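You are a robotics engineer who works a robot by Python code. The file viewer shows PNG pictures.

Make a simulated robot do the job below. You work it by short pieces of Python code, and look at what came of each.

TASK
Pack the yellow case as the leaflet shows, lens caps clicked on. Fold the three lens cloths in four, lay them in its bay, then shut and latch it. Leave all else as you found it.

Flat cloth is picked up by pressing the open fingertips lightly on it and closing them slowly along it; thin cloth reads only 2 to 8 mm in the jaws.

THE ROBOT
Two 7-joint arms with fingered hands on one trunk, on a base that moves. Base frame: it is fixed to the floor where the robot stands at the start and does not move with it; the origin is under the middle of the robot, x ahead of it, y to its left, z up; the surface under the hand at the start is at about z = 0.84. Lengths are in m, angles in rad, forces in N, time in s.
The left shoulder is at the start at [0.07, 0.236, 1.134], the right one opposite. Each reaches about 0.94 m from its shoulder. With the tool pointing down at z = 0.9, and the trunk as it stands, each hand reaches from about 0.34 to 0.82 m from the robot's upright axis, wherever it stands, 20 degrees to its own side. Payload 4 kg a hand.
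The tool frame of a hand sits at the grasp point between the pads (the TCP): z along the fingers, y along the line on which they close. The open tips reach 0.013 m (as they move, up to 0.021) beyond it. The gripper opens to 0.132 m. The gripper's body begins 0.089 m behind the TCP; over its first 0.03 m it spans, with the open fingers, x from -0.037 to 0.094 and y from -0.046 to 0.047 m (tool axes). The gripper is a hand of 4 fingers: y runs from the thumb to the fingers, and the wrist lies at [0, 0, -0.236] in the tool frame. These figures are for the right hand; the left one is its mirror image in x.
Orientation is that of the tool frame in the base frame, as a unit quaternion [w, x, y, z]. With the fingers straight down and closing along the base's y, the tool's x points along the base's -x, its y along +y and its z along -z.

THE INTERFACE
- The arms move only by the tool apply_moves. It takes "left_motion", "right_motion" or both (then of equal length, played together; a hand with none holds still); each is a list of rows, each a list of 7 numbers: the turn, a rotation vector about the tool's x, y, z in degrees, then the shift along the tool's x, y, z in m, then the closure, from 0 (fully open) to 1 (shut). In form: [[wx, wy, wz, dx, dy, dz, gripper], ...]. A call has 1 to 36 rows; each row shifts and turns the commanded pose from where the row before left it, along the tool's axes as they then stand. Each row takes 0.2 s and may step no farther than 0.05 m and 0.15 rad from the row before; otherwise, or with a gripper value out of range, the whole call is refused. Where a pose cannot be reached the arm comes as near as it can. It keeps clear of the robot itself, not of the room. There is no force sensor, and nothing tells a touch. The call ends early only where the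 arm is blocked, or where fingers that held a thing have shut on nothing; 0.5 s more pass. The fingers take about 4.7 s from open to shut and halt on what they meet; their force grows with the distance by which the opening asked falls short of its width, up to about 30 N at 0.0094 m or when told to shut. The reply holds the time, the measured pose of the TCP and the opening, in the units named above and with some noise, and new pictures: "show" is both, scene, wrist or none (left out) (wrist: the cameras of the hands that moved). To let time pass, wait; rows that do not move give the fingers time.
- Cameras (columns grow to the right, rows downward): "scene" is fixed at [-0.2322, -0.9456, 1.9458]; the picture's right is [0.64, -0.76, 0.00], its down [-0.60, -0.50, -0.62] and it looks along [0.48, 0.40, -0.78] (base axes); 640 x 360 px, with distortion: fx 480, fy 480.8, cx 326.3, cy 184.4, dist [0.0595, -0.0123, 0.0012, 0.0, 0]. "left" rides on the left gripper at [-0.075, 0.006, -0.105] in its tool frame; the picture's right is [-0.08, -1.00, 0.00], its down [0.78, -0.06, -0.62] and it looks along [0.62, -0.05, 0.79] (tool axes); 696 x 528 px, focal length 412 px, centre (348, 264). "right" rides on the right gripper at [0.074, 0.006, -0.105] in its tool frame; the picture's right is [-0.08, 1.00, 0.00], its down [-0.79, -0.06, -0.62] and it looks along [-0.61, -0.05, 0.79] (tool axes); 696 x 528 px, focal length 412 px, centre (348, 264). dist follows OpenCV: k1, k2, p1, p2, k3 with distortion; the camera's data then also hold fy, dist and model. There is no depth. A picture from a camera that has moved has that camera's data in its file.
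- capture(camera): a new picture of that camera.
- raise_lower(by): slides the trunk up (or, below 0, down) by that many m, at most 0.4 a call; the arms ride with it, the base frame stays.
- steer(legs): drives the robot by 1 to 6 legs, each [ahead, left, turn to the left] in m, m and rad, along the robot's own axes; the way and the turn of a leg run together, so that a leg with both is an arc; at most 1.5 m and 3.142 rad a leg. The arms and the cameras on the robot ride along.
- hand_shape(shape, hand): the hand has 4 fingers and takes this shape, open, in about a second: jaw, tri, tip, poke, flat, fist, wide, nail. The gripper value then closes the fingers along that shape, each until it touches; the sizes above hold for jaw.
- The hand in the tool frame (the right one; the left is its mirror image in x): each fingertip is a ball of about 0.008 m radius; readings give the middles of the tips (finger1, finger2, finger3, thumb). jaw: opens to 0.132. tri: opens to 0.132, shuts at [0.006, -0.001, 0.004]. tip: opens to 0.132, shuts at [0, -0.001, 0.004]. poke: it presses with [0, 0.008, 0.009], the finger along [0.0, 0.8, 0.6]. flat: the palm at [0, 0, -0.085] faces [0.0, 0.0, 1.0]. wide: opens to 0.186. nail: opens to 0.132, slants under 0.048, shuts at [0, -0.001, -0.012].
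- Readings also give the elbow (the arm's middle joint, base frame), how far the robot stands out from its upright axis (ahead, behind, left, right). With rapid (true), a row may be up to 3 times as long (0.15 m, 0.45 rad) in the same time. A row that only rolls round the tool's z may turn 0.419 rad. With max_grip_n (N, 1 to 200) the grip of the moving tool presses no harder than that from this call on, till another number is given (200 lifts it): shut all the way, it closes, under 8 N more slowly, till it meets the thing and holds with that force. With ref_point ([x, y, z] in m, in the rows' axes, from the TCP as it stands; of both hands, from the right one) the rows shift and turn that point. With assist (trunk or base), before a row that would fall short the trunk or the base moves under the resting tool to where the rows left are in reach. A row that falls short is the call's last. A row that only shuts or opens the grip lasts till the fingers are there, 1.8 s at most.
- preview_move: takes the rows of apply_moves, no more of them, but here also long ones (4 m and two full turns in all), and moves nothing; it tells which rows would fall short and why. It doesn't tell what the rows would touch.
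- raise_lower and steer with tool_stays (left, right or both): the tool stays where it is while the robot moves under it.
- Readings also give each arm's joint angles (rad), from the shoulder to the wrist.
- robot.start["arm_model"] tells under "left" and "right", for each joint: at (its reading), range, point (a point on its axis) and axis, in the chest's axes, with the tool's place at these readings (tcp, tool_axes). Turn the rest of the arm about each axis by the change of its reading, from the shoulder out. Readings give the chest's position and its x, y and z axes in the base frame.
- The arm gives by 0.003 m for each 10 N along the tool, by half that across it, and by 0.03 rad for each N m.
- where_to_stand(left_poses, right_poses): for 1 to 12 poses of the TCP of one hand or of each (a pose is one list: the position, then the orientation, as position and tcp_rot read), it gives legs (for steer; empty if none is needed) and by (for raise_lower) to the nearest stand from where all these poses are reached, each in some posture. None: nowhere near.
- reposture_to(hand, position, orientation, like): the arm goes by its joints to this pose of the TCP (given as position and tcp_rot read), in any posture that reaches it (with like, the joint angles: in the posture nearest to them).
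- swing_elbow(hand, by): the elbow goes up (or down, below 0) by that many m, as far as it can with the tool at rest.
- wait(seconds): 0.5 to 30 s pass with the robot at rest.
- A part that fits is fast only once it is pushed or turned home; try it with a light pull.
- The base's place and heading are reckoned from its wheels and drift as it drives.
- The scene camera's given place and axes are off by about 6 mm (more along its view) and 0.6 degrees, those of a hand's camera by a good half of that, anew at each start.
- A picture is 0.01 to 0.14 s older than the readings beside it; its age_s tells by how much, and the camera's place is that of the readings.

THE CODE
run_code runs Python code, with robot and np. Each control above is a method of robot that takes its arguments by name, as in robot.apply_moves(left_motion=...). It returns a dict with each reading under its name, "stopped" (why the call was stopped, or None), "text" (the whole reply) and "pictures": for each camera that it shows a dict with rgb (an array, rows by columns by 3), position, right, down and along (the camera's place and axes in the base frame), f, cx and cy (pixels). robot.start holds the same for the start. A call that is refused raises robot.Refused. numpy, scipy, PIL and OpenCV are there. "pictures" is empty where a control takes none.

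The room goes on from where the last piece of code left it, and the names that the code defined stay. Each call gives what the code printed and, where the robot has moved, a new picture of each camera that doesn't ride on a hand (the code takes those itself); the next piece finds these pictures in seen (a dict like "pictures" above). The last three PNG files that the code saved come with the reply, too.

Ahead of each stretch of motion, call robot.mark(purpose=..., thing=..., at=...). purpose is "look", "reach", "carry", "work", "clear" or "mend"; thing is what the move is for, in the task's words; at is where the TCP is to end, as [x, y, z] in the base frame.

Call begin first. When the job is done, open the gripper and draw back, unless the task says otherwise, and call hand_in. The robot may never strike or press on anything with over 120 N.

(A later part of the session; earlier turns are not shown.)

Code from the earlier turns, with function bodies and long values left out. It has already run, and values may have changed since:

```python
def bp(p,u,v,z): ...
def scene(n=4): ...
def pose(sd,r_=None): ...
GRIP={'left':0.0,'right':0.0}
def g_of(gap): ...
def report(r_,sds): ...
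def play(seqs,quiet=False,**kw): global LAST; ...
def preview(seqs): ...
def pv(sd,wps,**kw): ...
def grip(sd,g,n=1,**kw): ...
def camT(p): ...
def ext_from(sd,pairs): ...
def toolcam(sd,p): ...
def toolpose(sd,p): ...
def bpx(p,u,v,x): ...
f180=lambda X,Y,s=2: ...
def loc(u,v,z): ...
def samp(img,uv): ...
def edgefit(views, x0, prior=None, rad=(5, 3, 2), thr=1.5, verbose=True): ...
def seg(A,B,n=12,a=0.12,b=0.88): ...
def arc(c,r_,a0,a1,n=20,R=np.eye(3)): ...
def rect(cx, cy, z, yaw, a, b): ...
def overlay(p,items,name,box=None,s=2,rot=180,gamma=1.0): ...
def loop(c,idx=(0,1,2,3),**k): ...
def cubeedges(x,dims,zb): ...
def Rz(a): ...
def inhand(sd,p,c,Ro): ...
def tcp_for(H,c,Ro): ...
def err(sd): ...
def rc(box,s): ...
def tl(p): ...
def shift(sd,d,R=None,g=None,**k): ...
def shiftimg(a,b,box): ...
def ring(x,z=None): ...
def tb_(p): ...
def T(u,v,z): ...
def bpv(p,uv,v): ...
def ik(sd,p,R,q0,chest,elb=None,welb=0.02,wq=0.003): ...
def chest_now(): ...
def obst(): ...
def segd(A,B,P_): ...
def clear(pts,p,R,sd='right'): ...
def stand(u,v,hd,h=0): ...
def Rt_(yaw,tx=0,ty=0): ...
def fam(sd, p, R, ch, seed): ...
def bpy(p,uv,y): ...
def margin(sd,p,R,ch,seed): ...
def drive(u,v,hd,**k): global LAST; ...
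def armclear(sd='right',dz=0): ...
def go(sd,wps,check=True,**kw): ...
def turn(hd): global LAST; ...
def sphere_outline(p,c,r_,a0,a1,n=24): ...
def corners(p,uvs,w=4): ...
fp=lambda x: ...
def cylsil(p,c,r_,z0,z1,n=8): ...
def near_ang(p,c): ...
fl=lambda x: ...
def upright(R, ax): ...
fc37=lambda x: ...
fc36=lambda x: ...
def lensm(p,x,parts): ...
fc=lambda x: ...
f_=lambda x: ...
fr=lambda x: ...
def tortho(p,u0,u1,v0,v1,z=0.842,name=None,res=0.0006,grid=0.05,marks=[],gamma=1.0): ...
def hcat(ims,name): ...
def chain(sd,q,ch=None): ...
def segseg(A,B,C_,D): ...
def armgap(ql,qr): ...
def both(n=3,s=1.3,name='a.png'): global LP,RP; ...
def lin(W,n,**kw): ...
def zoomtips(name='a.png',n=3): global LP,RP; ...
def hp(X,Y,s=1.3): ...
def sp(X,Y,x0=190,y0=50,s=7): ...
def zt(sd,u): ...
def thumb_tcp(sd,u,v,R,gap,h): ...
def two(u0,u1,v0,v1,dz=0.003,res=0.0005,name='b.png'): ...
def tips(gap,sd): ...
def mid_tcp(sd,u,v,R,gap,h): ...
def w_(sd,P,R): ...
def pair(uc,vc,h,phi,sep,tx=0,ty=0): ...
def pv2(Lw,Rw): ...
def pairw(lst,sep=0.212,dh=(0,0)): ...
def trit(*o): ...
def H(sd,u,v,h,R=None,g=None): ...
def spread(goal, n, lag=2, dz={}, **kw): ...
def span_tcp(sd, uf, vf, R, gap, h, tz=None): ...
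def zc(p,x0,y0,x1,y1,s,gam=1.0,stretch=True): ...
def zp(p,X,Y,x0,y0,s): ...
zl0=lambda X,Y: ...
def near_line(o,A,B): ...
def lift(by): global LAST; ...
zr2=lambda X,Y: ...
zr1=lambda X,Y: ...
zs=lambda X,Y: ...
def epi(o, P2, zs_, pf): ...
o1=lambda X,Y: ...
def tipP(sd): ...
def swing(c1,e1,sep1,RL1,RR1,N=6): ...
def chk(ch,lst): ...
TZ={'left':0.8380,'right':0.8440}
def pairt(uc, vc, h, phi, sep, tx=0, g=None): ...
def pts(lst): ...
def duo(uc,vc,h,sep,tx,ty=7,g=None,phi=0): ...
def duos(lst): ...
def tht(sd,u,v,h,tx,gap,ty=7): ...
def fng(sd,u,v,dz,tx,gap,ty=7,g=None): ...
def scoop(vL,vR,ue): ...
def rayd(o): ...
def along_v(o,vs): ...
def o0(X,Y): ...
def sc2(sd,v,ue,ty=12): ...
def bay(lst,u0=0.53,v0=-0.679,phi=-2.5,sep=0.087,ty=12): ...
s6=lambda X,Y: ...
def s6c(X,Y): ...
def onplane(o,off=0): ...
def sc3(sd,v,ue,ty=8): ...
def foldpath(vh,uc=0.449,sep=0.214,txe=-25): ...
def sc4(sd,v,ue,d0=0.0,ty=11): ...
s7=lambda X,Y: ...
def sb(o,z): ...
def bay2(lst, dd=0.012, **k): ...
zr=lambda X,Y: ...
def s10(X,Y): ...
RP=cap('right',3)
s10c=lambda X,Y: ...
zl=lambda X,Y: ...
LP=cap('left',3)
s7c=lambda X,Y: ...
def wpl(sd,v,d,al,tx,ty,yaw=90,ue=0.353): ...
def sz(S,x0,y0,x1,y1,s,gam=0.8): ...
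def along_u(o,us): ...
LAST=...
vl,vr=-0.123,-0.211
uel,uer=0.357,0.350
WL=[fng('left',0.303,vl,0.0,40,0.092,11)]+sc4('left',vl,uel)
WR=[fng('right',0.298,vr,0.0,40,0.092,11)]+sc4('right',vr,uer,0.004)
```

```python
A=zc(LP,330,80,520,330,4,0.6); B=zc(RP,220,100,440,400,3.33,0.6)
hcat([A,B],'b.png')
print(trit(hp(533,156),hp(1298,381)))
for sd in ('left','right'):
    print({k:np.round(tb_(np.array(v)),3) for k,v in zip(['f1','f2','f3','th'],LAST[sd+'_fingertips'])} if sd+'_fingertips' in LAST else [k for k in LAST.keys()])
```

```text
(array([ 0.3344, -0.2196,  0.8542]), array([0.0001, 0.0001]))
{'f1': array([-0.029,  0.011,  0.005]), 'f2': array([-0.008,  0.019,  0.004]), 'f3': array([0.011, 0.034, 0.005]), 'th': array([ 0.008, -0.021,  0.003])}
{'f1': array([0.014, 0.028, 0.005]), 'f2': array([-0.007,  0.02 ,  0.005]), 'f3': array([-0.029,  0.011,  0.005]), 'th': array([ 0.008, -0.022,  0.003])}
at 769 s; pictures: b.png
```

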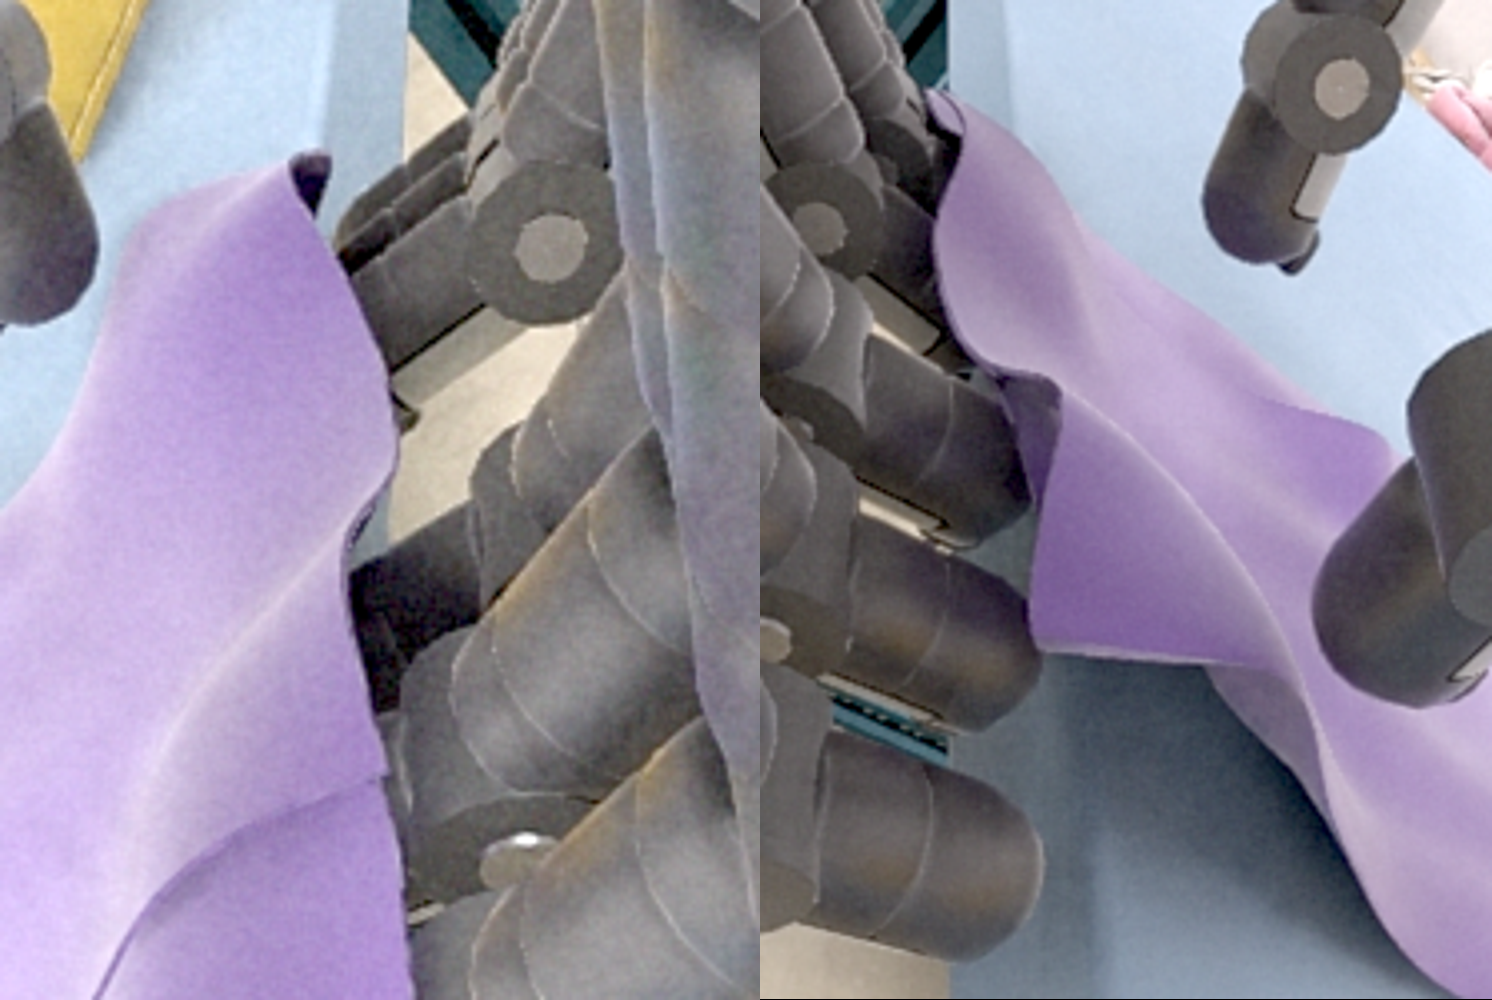

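```python
robot.mark(purpose='reach',thing='purple lens cloth',at=list(map(float,fng('right',0.342,vr,0.004,44,0.002,11)[0])))
lin({'left':fng('left',0.341,vl,0.001,44,0.022,11),'right':fng('right',0.3405,vr+0.001,0.001,44,0.022,11)},2,max_grip_n=10)
lin({'left':fng('left',0.341,vl,0.003,44,0.012,11),'right':fng('right',0.342,vr+0.001,0.004,44,0.012,11)},2)
lin({'left':fng('left',0.341,vl,0.004,44,0.002,11,1.0),'right':fng('right',0.342,vr+0.001,0.005,44,0.002,11,1.0)},2)
grip(['left','right'],1.0,2,max_grip_n=10)
both(1,1.3,'a.png')
```

```text
left at [ 0.2833 -0.2391  0.8557] err mm [-0.5  0.5  0.1] rot err deg [ 0.23 -0.03 -0.13] gap 0.0226 q [1.684, 0.236, -2.217, 2.204, -1.058, -1.051, 0.335]
right at [ 0.2501 -0.3246  0.8615] err mm [-0.2  0.1 -0.1] rot err deg [-0.04 -0.24  0.11] gap 0.0215 q [1.59, 0.403, -2.096, 2.236, -1.038, -1.089, 0.115]
t 770.1 chest [-0.1833, -0.0985, 1.2343] stopped: None
left at [ 0.2806 -0.2383  0.8547] err mm [0.3 0.4 0.5] rot err deg [ 0.17  0.06 -0.17] gap 0.0165 q [1.682, 0.23, -2.21, 2.211, -1.084, -1.054, 0.363]
right at [ 0.2488 -0.3233  0.8622] err mm [0.4 0.3 1. ] rot err deg [ 0.07 -0.48  0.02] gap 0.0162 q [1.606, 0.389, -2.105, 2.244, -1.056, -1.086, 0.152]
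t 771.2 chest [-0.1832, -0.0982, 1.2321] stopped: None
left at [ 0.2766 -0.237   0.8522] err mm [-0.2  0.7  0.5] rot err deg [ 0.16  0.02 -0.26] gap 0.0 q [1.67, 0.222, -2.21, 2.213, -1.107, -1.065, 0.389]
right at [ 0.2447 -0.3218  0.8592] err mm [-0.5  0.2  0.5] rot err deg [-0.02 -0.36  0.05] gap 0.0061 q [1.593, 0.382, -2.105, 2.246, -1.073, -1.096, 0.171]
t 772.3 chest [-0.1835, -0.0984, 1.2321] stopped: None
left at [ 0.2751 -0.2366  0.8518] err mm [-1.7  1.1  0.1] rot err deg [-0.09 -0.06 -0.36] gap 0.0 q [1.669, 0.22, -2.208, 2.213, -1.114, -1.061, 0.396]
right at [ 0.2444 -0.3215  0.8592] err mm [-0.8  0.5  0.5] rot err deg [-0.04 -0.24  0.11] gap 0.0038 q [1.593, 0.38, -2.105, 2.244, -1.075, -1.096, 0.173]
t 773.4 chest [-0.1841, -0.0984, 1.232] stopped: None
at 774 s; pictures: scene, a.png
```

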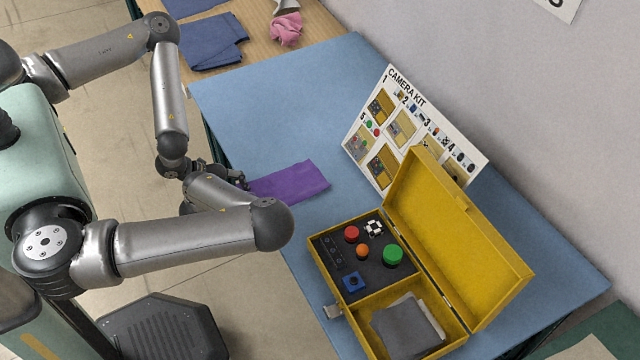

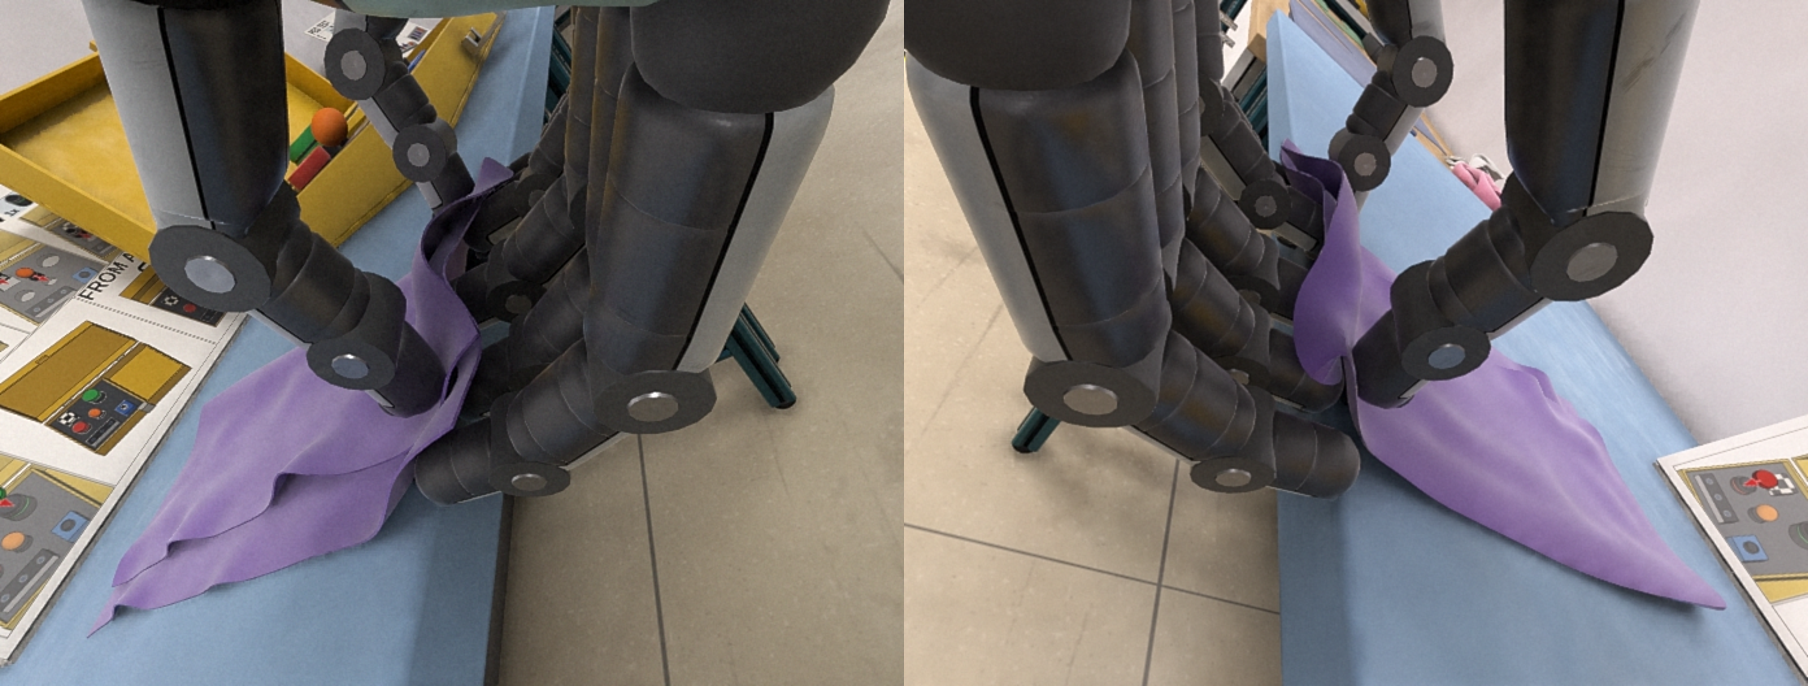

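```python
s2=0.088
W=duos([(0.35,-0.167,0.05,s2,36,11),(0.378,-0.169,0.15,s2,26,11),(0.41,-0.185,0.26,s2,20,11),(0.422,-0.25,0.35,s2,20,11)])
robot.mark(purpose='carry',thing='purple lens cloth',at=list(map(float,W[0][-1][0])))
go(None,W,step=0.018)
both(1,1.3,'a.png')
```

```text
left at [ 0.3183 -0.3437  1.1885] err mm [-0.6  1.   0.5] rot err deg [ 0.2  -0.1   0.03] gap 0.0 q [2.325, 0.206, -1.806, 1.641, -1.194, 0.394, -0.035]
right at [ 0.2868 -0.4265  1.1942] err mm [-0.3  0.2  0.2] rot err deg [ 0.08 -0.13  0.1 ] gap 0.0003 q [2.386, 0.648, -1.883, 1.859, -1.25, 0.407, -0.295]
t 779.4 chest [-0.1835, -0.0989, 1.2345] stopped: None
at 780 s; pictures: scene, a.png
```

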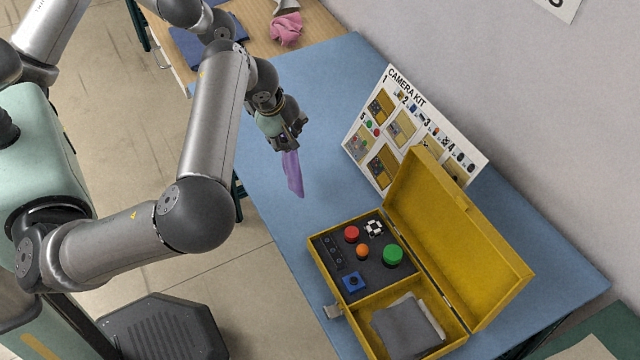

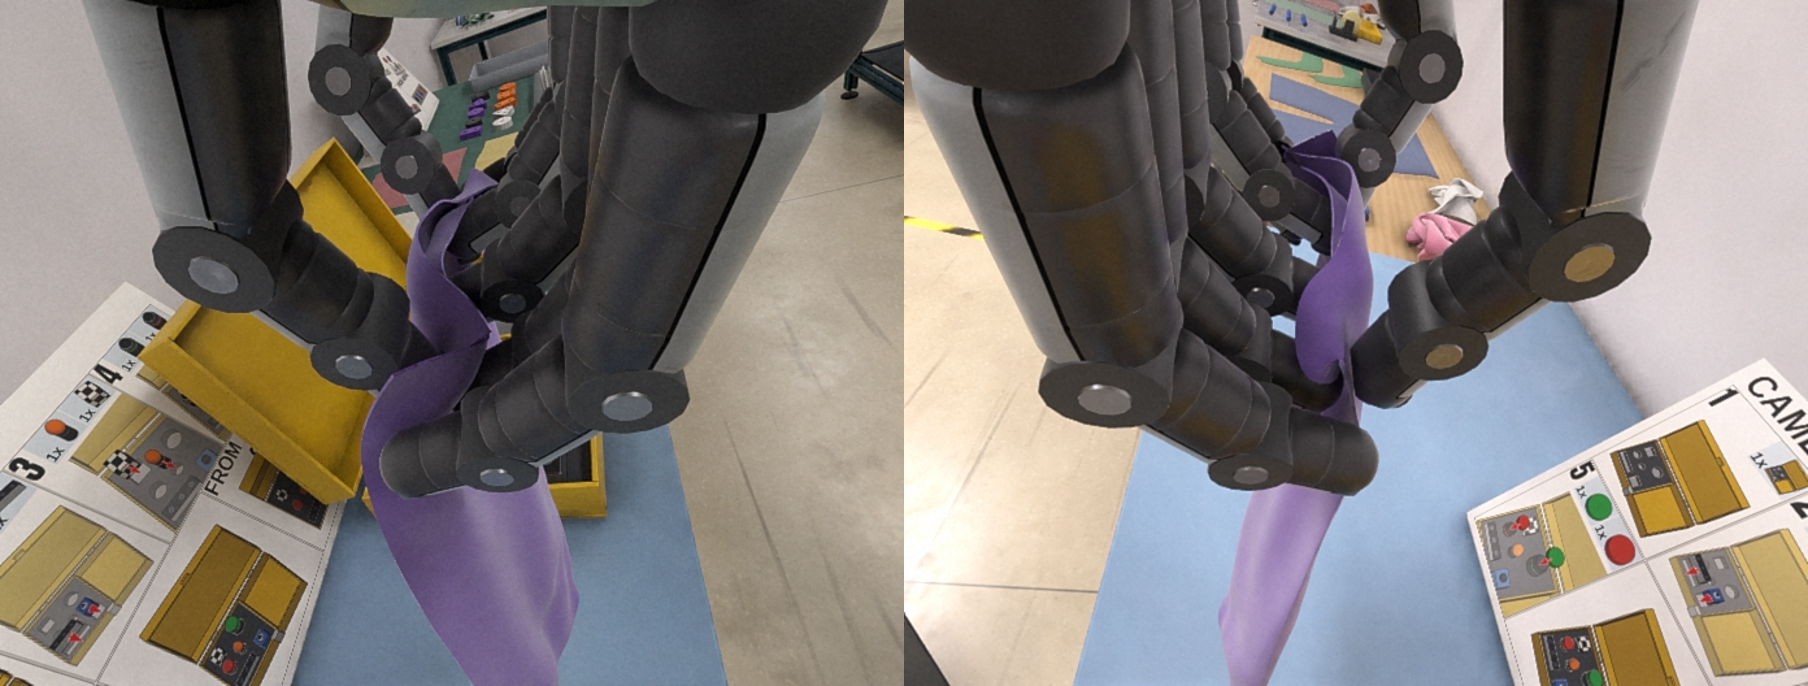

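```python
robot.mark(purpose='carry',thing='purple lens cloth',at=list(map(float,T(0.46,-0.62,1.188))))
r=drive(-0.10,-0.575,0)
LAST=robot.wait(seconds=0.6)
both(1,1.3,'a.png')
S=scene(3); sz(S,290,170,480,360,5).save('b.png')
```

```text
leg [ 0.0391 -0.4178] 0.004990198577202121 now [-0.097  -0.5773  0.    ] 0.40163203675111864 None
left [ 0.4626 -0.6229  1.1879] [2.323, 0.204, -1.806, 1.639, -1.194, 0.394, -0.035]
right [ 0.4639 -0.711   1.1943] [2.386, 0.648, -1.883, 1.857, -1.251, 0.407, -0.295]
at 784 s; pictures: scene, a.png, b.png
```

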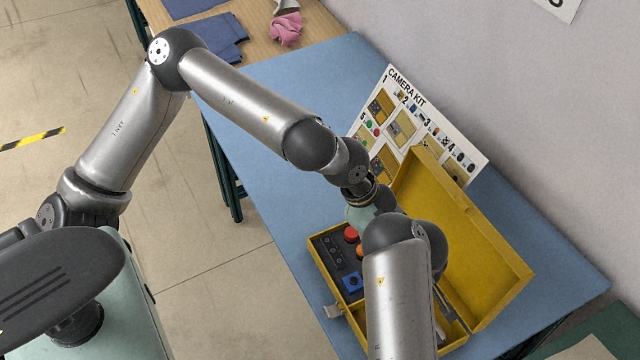

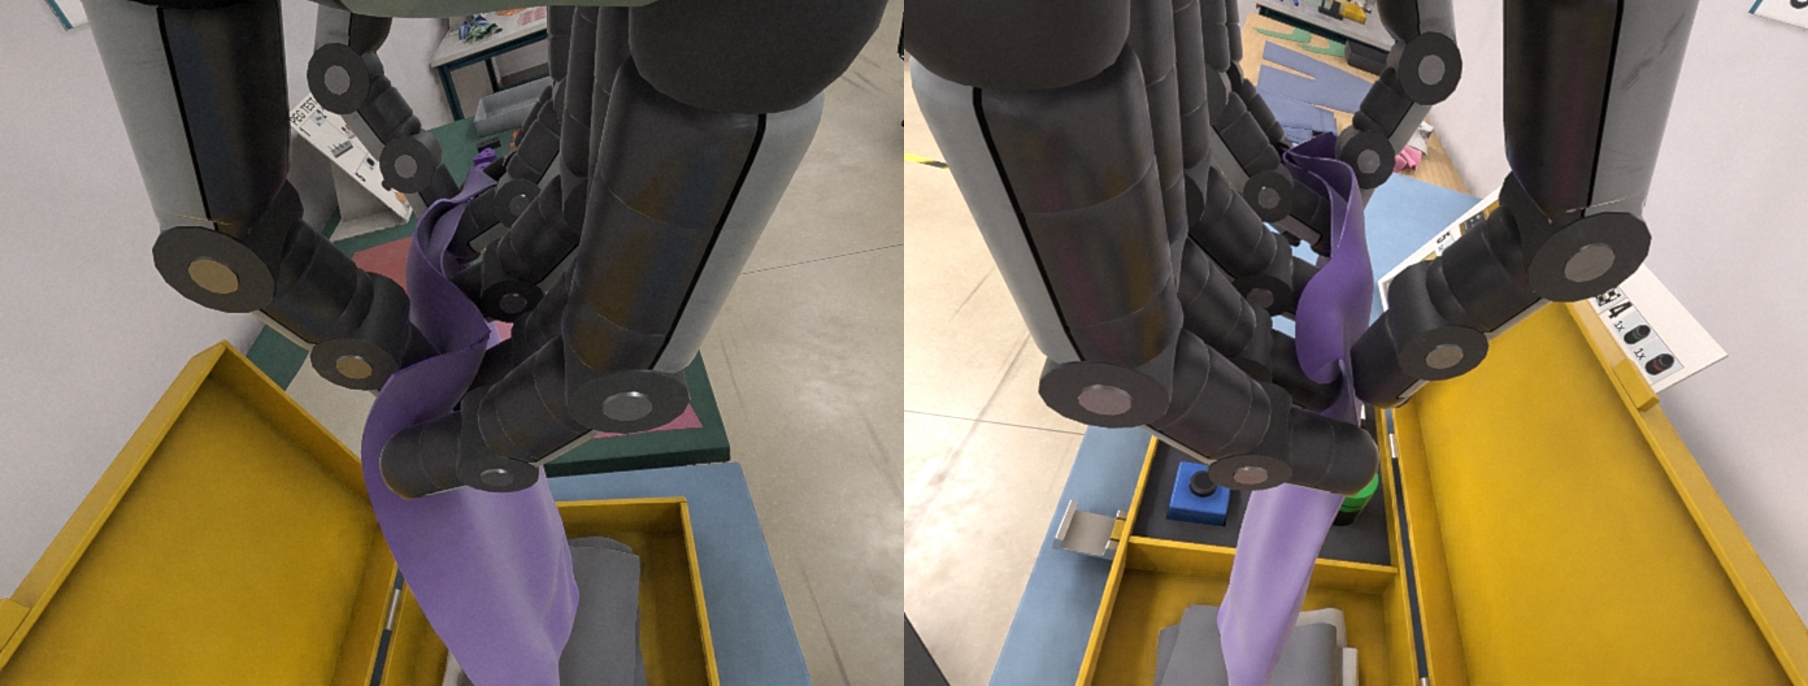

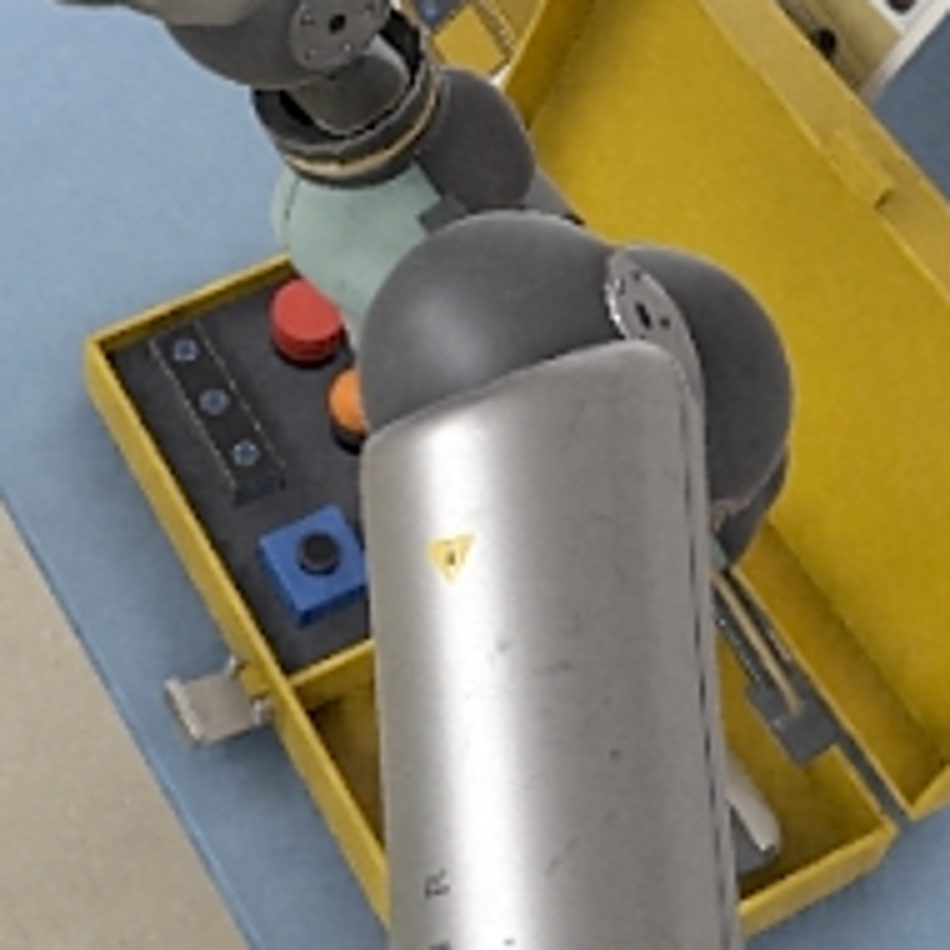

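```python
for X,Y in [(1130,539),(1395,571),(1086,680),(1413,680)]:
    print('R',(X,Y),tb_(bp(*hp(X,Y),0.887)))
for X,Y in [(683,501),(560,503),(716,680),(375,680)]:
    print('L',(X,Y),tb_(bp(*hp(X,Y),0.881)))
for X,Y in [(1186,605),(1160,630),(1335,625),(1341,611),(1357,650)]:
    print('Rg',(X,Y),tb_(bp(*hp(X,Y),0.868)))
for X,Y in [(637,555),(575,540),(640,680)]:
    print('Lg',(X,Y),tb_(bp(*hp(X,Y),0.862)))
# strip's visible lower corners
print('Lcorner',along_u(hp(579,597),[0.44,0.45,0.46,0.47,0.48]))
print('Rcorner',along_u(hp(1219,617),[0.44,0.45,0.46,0.47,0.48]))
```

```text
R (1130, 539) [ 0.4091 -0.5877  0.887 ]
R (1395, 571) [ 0.6156 -0.599   0.887 ]
R (1086, 680) [ 0.4026 -0.6784  0.887 ]
R (1413, 680) [ 0.6157 -0.6784  0.887 ]
L (683, 501) [ 0.4003 -0.7748  0.881 ]
L (560, 503) [ 0.4936 -0.782   0.881 ]
L (716, 680) [ 0.4052 -0.6538  0.881 ]
L (375, 680) [ 0.6307 -0.6509  0.881 ]
Rg (1186, 605) [ 0.4556 -0.6244  0.868 ]
Rg (1160, 630) [ 0.4406 -0.6418  0.868 ]
Rg (1335, 625) [ 0.5672 -0.6349  0.868 ]
Rg (1341, 611) [ 0.573  -0.6243  0.868 ]
Rg (1357, 650) [ 0.5831 -0.6523  0.868 ]
Lg (637, 555) [ 0.4402 -0.744   0.862 ]
Lg (575, 540) [ 0.4862 -0.7594  0.862 ]
Lg (640, 680) [ 0.4498 -0.6594  0.862 ]
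Lcorner [[0.44, -0.58, 1.156], [0.45, -0.609, 1.092], [0.46, -0.639, 1.027], [0.47, -0.668, 0.963], [0.48, -0.697, 0.899]]
Rcorner [[0.44, -0.757, 1.163], [0.45, -0.725, 1.089], [0.46, -0.694, 1.014], [0.47, -0.662, 0.94], [0.48, -0.631, 0.865]]
at 784 s; pictures: none, as the robot has not moved
```

```python
for X,Y in [(365,440),(385,540),(420,610),(470,683),(557,683),(573,630)]:
    print('L',(X,Y),along_u(hp(X,Y),[0.46,0.47,0.48,0.49,0.50]))
for X,Y in [(1340,500),(1305,590),(1272,683),(1229,683)]:
    print('R',(X,Y),along_u(hp(X,Y),[0.46,0.47,0.48,0.49,0.50]))
A=zc(LP,240,300,480,528,4,0.8); B=zc(RP,200,300,440,528,4,0.8)
hcat([A,B],'b.png')
```

```text
L (365, 440) [[0.46, -0.576, 1.216], [0.47, -0.589, 1.202], [0.48, -0.602, 1.188], [0.49, -0.614, 1.174], [0.5, -0.627, 1.16]]
L (385, 540) [[0.46, -0.567, 1.204], [0.47, -0.578, 1.187], [0.48, -0.588, 1.17], [0.49, -0.598, 1.153], [0.5, -0.608, 1.136]]
L (420, 610) [[0.46, -0.564, 1.189], [0.47, -0.573, 1.167], [0.48, -0.583, 1.146], [0.49, -0.592, 1.125], [0.5, -0.602, 1.103]]
L (470, 683) [[0.46, -0.562, 1.162], [0.47, -0.571, 1.134], [0.48, -0.58, 1.105], [0.49, -0.589, 1.077], [0.5, -0.598, 1.048]]
L (557, 683) [[0.46, -0.588, 1.081], [0.47, -0.604, 1.031], [0.48, -0.619, 0.981], [0.49, -0.635, 0.931], [0.5, -0.651, 0.881]]
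L (573, 630) [[0.46, -0.617, 1.047], [0.47, -0.64, 0.988], [0.48, -0.664, 0.929], [0.49, -0.687, 0.87], [0.5, -0.711, 0.811]]
R (1340, 500) [[0.46, -0.741, 1.183], [0.47, -0.723, 1.157], [0.48, -0.705, 1.131], [0.49, -0.687, 1.105], [0.5, -0.669, 1.079]]
R (1305, 590) [[0.46, -0.747, 1.156], [0.47, -0.73, 1.122], [0.48, -0.714, 1.087], [0.49, -0.698, 1.053], [0.5, -0.682, 1.019]]
R (1272, 683) [[0.46, -0.755, 1.123], [0.47, -0.742, 1.08], [0.48, -0.728, 1.037], [0.49, -0.714, 0.993], [0.5, -0.7, 0.95]]
R (1229, 683) [[0.46, -0.734, 1.055], [0.47, -0.714, 0.992], [0.48, -0.694, 0.93], [0.49, -0.674, 0.867], [0.5, -0.654, 0.804]]
at 784 s; pictures: b.png
```

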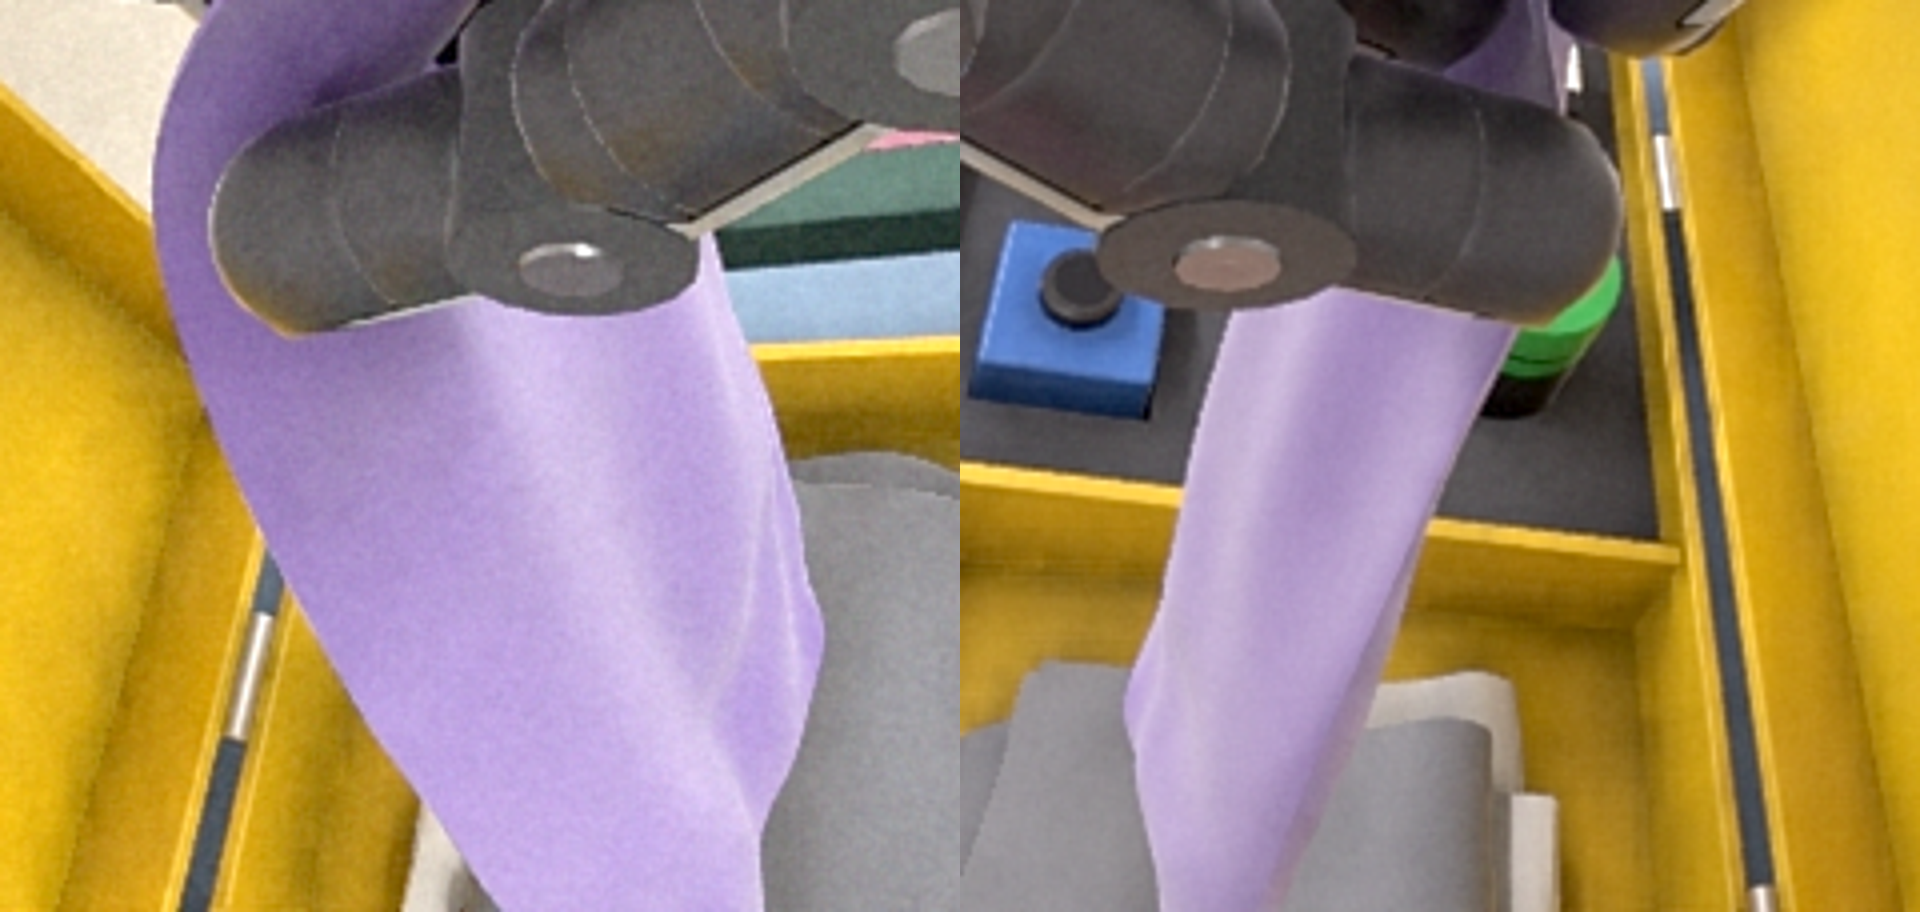

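```python
W=bay2([(0.432,0.289,15,0),(0.437,0.263,15,0),(0.463,0.241,15,-5),(0.527,0.211,17,-12),(0.596,0.173,21,-18),(0.611,0.135,24,-8)],0.0,v0=-0.693,sep=0.088,ty=11)
robot.mark(purpose='work',thing='purple lens cloth',at=list(map(float,W[0][-1][0])))
go(None,W,step=0.012)
both(1,1.3,'a.png')
```

```text
left at [ 0.3356 -0.8302  0.9735] err mm [ 0.1 -0.1  0.5] rot err deg [ 0.09  0.32 -0.03] gap 0.0 q [1.878, -0.016, -2.077, 1.164, -0.86, 0.154, -0.319]
right at [ 0.3008 -0.91    0.979 ] err mm [0.7 0.6 0. ] rot err deg [-0.05  0.15  0.07] gap 0.0003 q [1.934, 0.552, -2.08, 1.518, -0.887, 0.059, -0.51]
t 790.0 chest [-0.2965, -0.5066, 1.2344] stopped: None
at 790 s; pictures: scene, a.png
```

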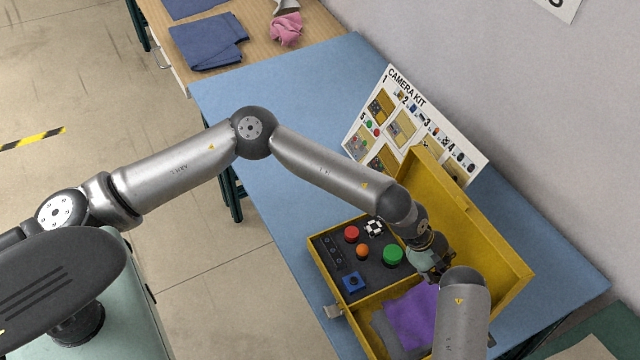

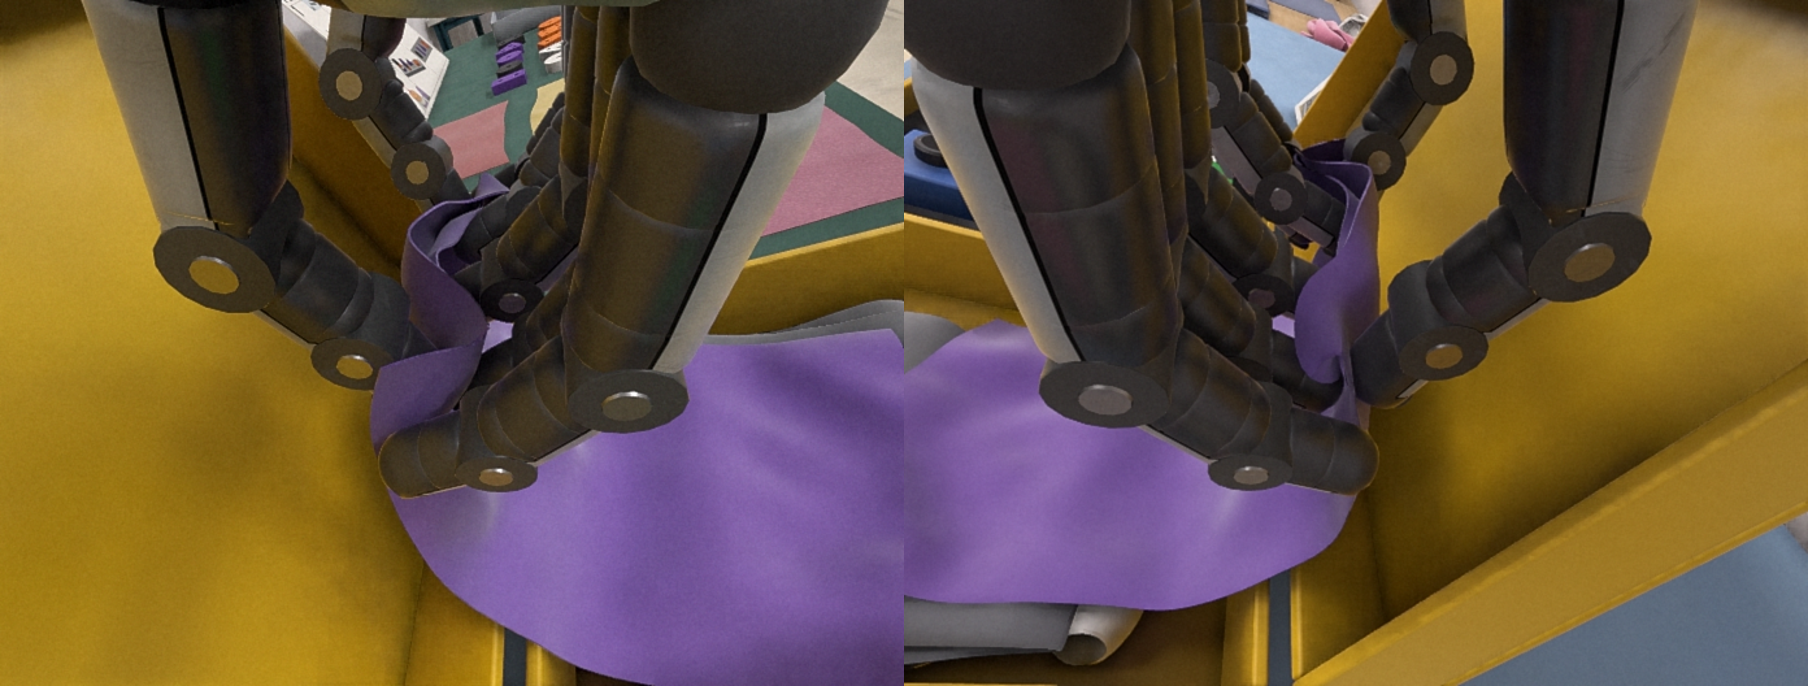

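```python
for X,Y in [(890,330),(800,342),(710,343),(650,683),(903,360)]:
    print('L',(X,Y),tb_(bp(*hp(X,Y),0.838+0.031)))
for X,Y in [(995,320),(905,372),(950,342),(905,596),(1050,604),(1160,609)]:
    print('R',(X,Y),tb_(bp(*hp(X,Y),0.844+0.031)))
S=scene(3); sz(S,330,240,480,360,7).save('b.png')
tortho(S,0.36,0.68,-0.80,-0.54,0.872,'c.png',0.0004)
```

```text
L (890, 330) [ 0.4774 -0.7335  0.869 ]
L (800, 342) [ 0.5072 -0.738   0.869 ]
L (710, 343) [ 0.5388 -0.75    0.869 ]
L (650, 683) [ 0.5918 -0.6175  0.869 ]
L (903, 360) [ 0.481  -0.7172  0.869 ]
R (995, 320) [ 0.5037 -0.6351  0.875 ]
R (905, 372) [ 0.4858 -0.6705  0.875 ]
R (950, 342) [ 0.4933 -0.6521  0.875 ]
R (905, 596) [ 0.5156 -0.7502  0.875 ]
R (1050, 604) [ 0.5513 -0.7519  0.875 ]
R (1160, 609) [ 0.5826 -0.7532  0.875 ]
at 790 s; pictures: b.png, c.png
```

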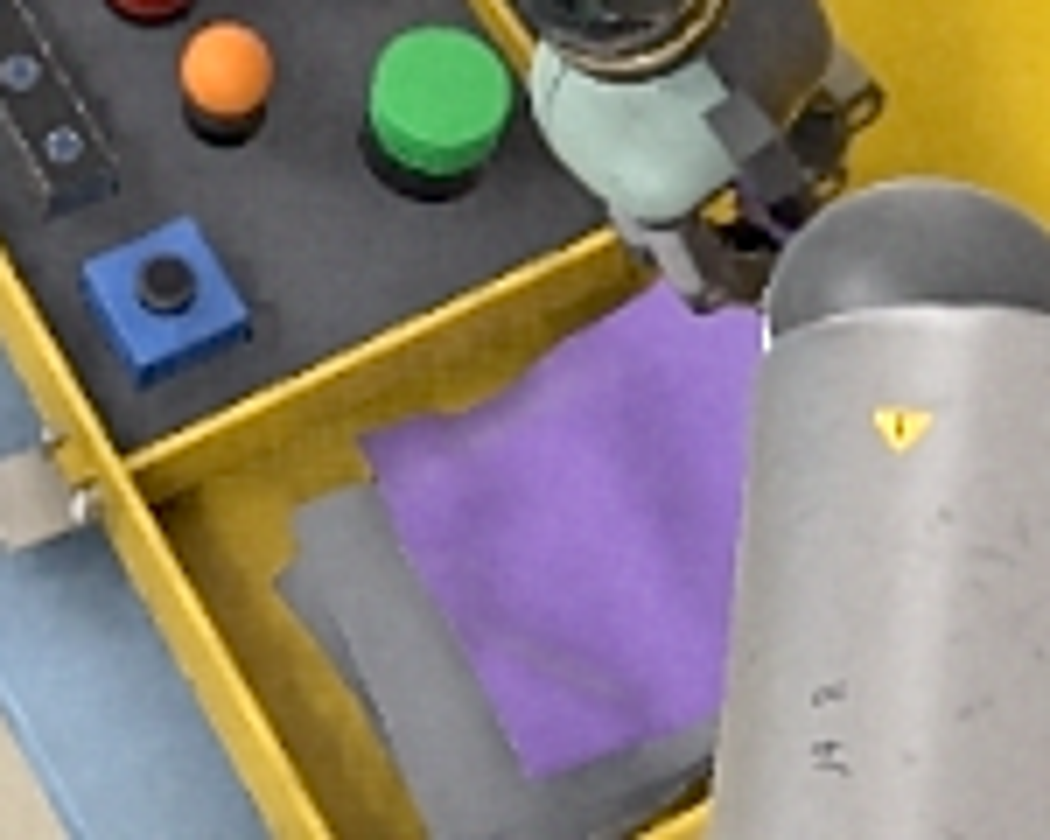

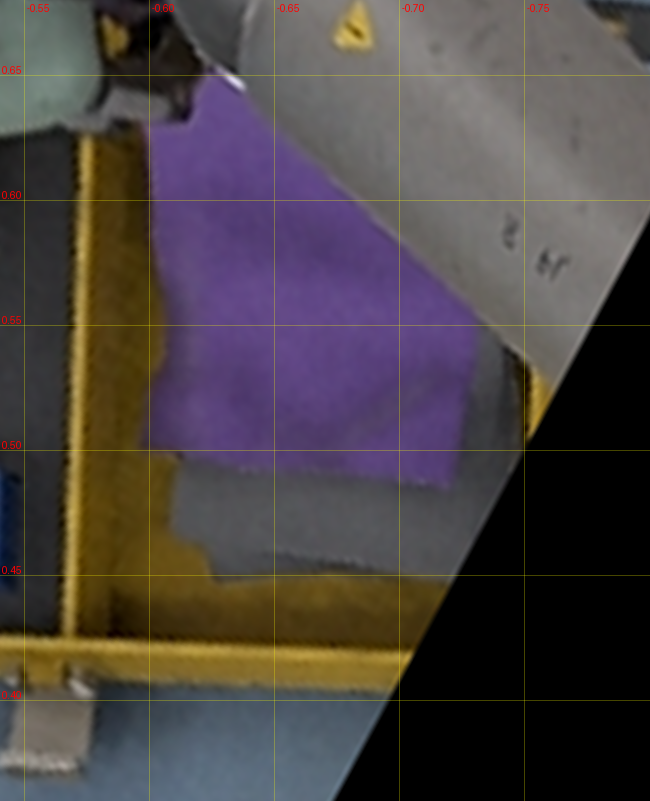

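```python
A=zc(LP,260,110,440,400,3.4,0.6); B=zc(RP,240,80,420,370,3.4,0.6)
hcat([A,B],'b.png')
print(trit(hp(378,368),hp(1345,140)))
print(trit(hp(488,176),hp(1345,372)))
print(trit(hp(487,343),hp(1293,150)))
for sd in ('left','right'):
    p,R=pose(sd)
    print(sd,tb_(p),[np.round(tb_(p+R@np.array(v)),3) for v in LAST[sd+'_fingertips']])
```

```text
(array([ 0.617 , -0.6314,  0.9945]), array([0.0005, 0.0005]))
(array([ 0.6041, -0.7447,  0.9798]), array([0.0006, 0.0006]))
(array([ 0.598 , -0.6397,  0.9872]), array([0.0003, 0.0003]))
left [ 0.6131 -0.6527  0.9735] [array([ 0.619, -0.631,  0.968]), array([ 0.608, -0.654,  0.962]), array([ 0.612, -0.676,  0.975]), array([ 0.621, -0.653,  0.973])]
right [ 0.6095 -0.7396  0.979 ] [array([ 0.606, -0.761,  0.97 ]), array([ 0.603, -0.739,  0.971]), array([ 0.608, -0.716,  0.978]), array([ 0.618, -0.74 ,  0.98 ])]
at 790 s; pictures: b.png
```

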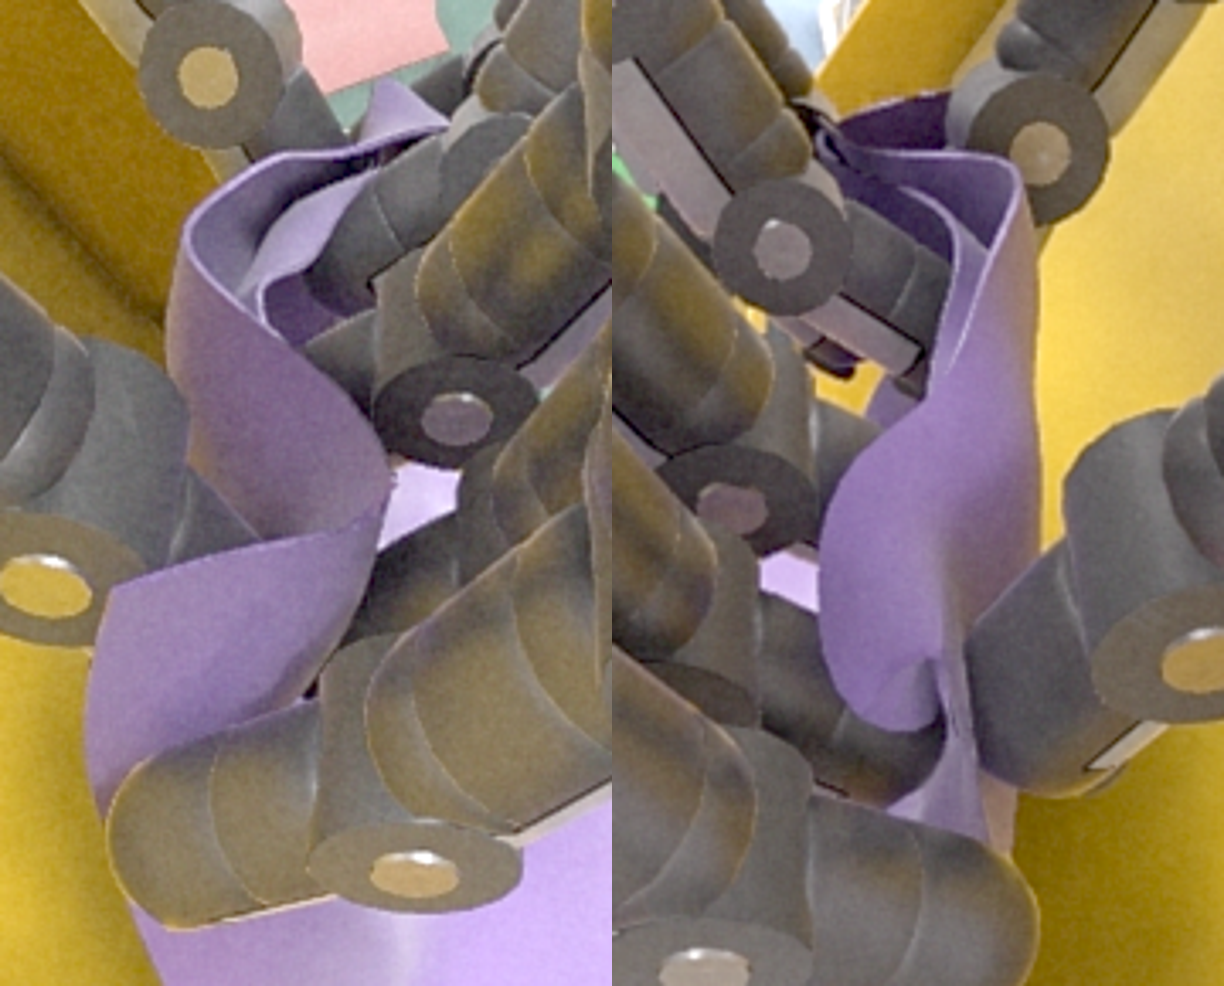

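```python
items=[((0.597,0.128,23,0),0.006,-0.692),((0.561,0.121,20,20),0.012,-0.690),((0.521,0.094,15,45),0.014,-0.687),((0.492,0.058,6,68),0.014,-0.685)]
WL=[];WR=[]
for it,dd,v0 in items:
    a,b=bay2([it],dd,v0=v0,sep=0.088,ty=11); WL+=a; WR+=b
robot.mark(purpose='work',thing='purple lens cloth',at=list(map(float,WL[-1][0])))
go(None,(WL,WR),step=0.010)
both(1,1.3,'a.png')
```

```text
left at [ 0.235  -0.7777  0.8935] err mm [-0.3 -0.6  0.1] rot err deg [0.2  0.07 0.21] gap 0.0 q [1.799, 0.047, -2.066, 1.347, -0.916, 0.269, -0.241]
right at [ 0.1881 -0.8524  0.9045] err mm [ 0.2  0.6 -0.1] rot err deg [ 0.23 -0.02 -0.08] gap 0.0003 q [1.868, 0.6, -2.087, 1.717, -0.97, 0.166, -0.398]
t 794.0 chest [-0.2968, -0.5065, 1.2344] stopped: None
at 794 s; pictures: scene, a.png
```

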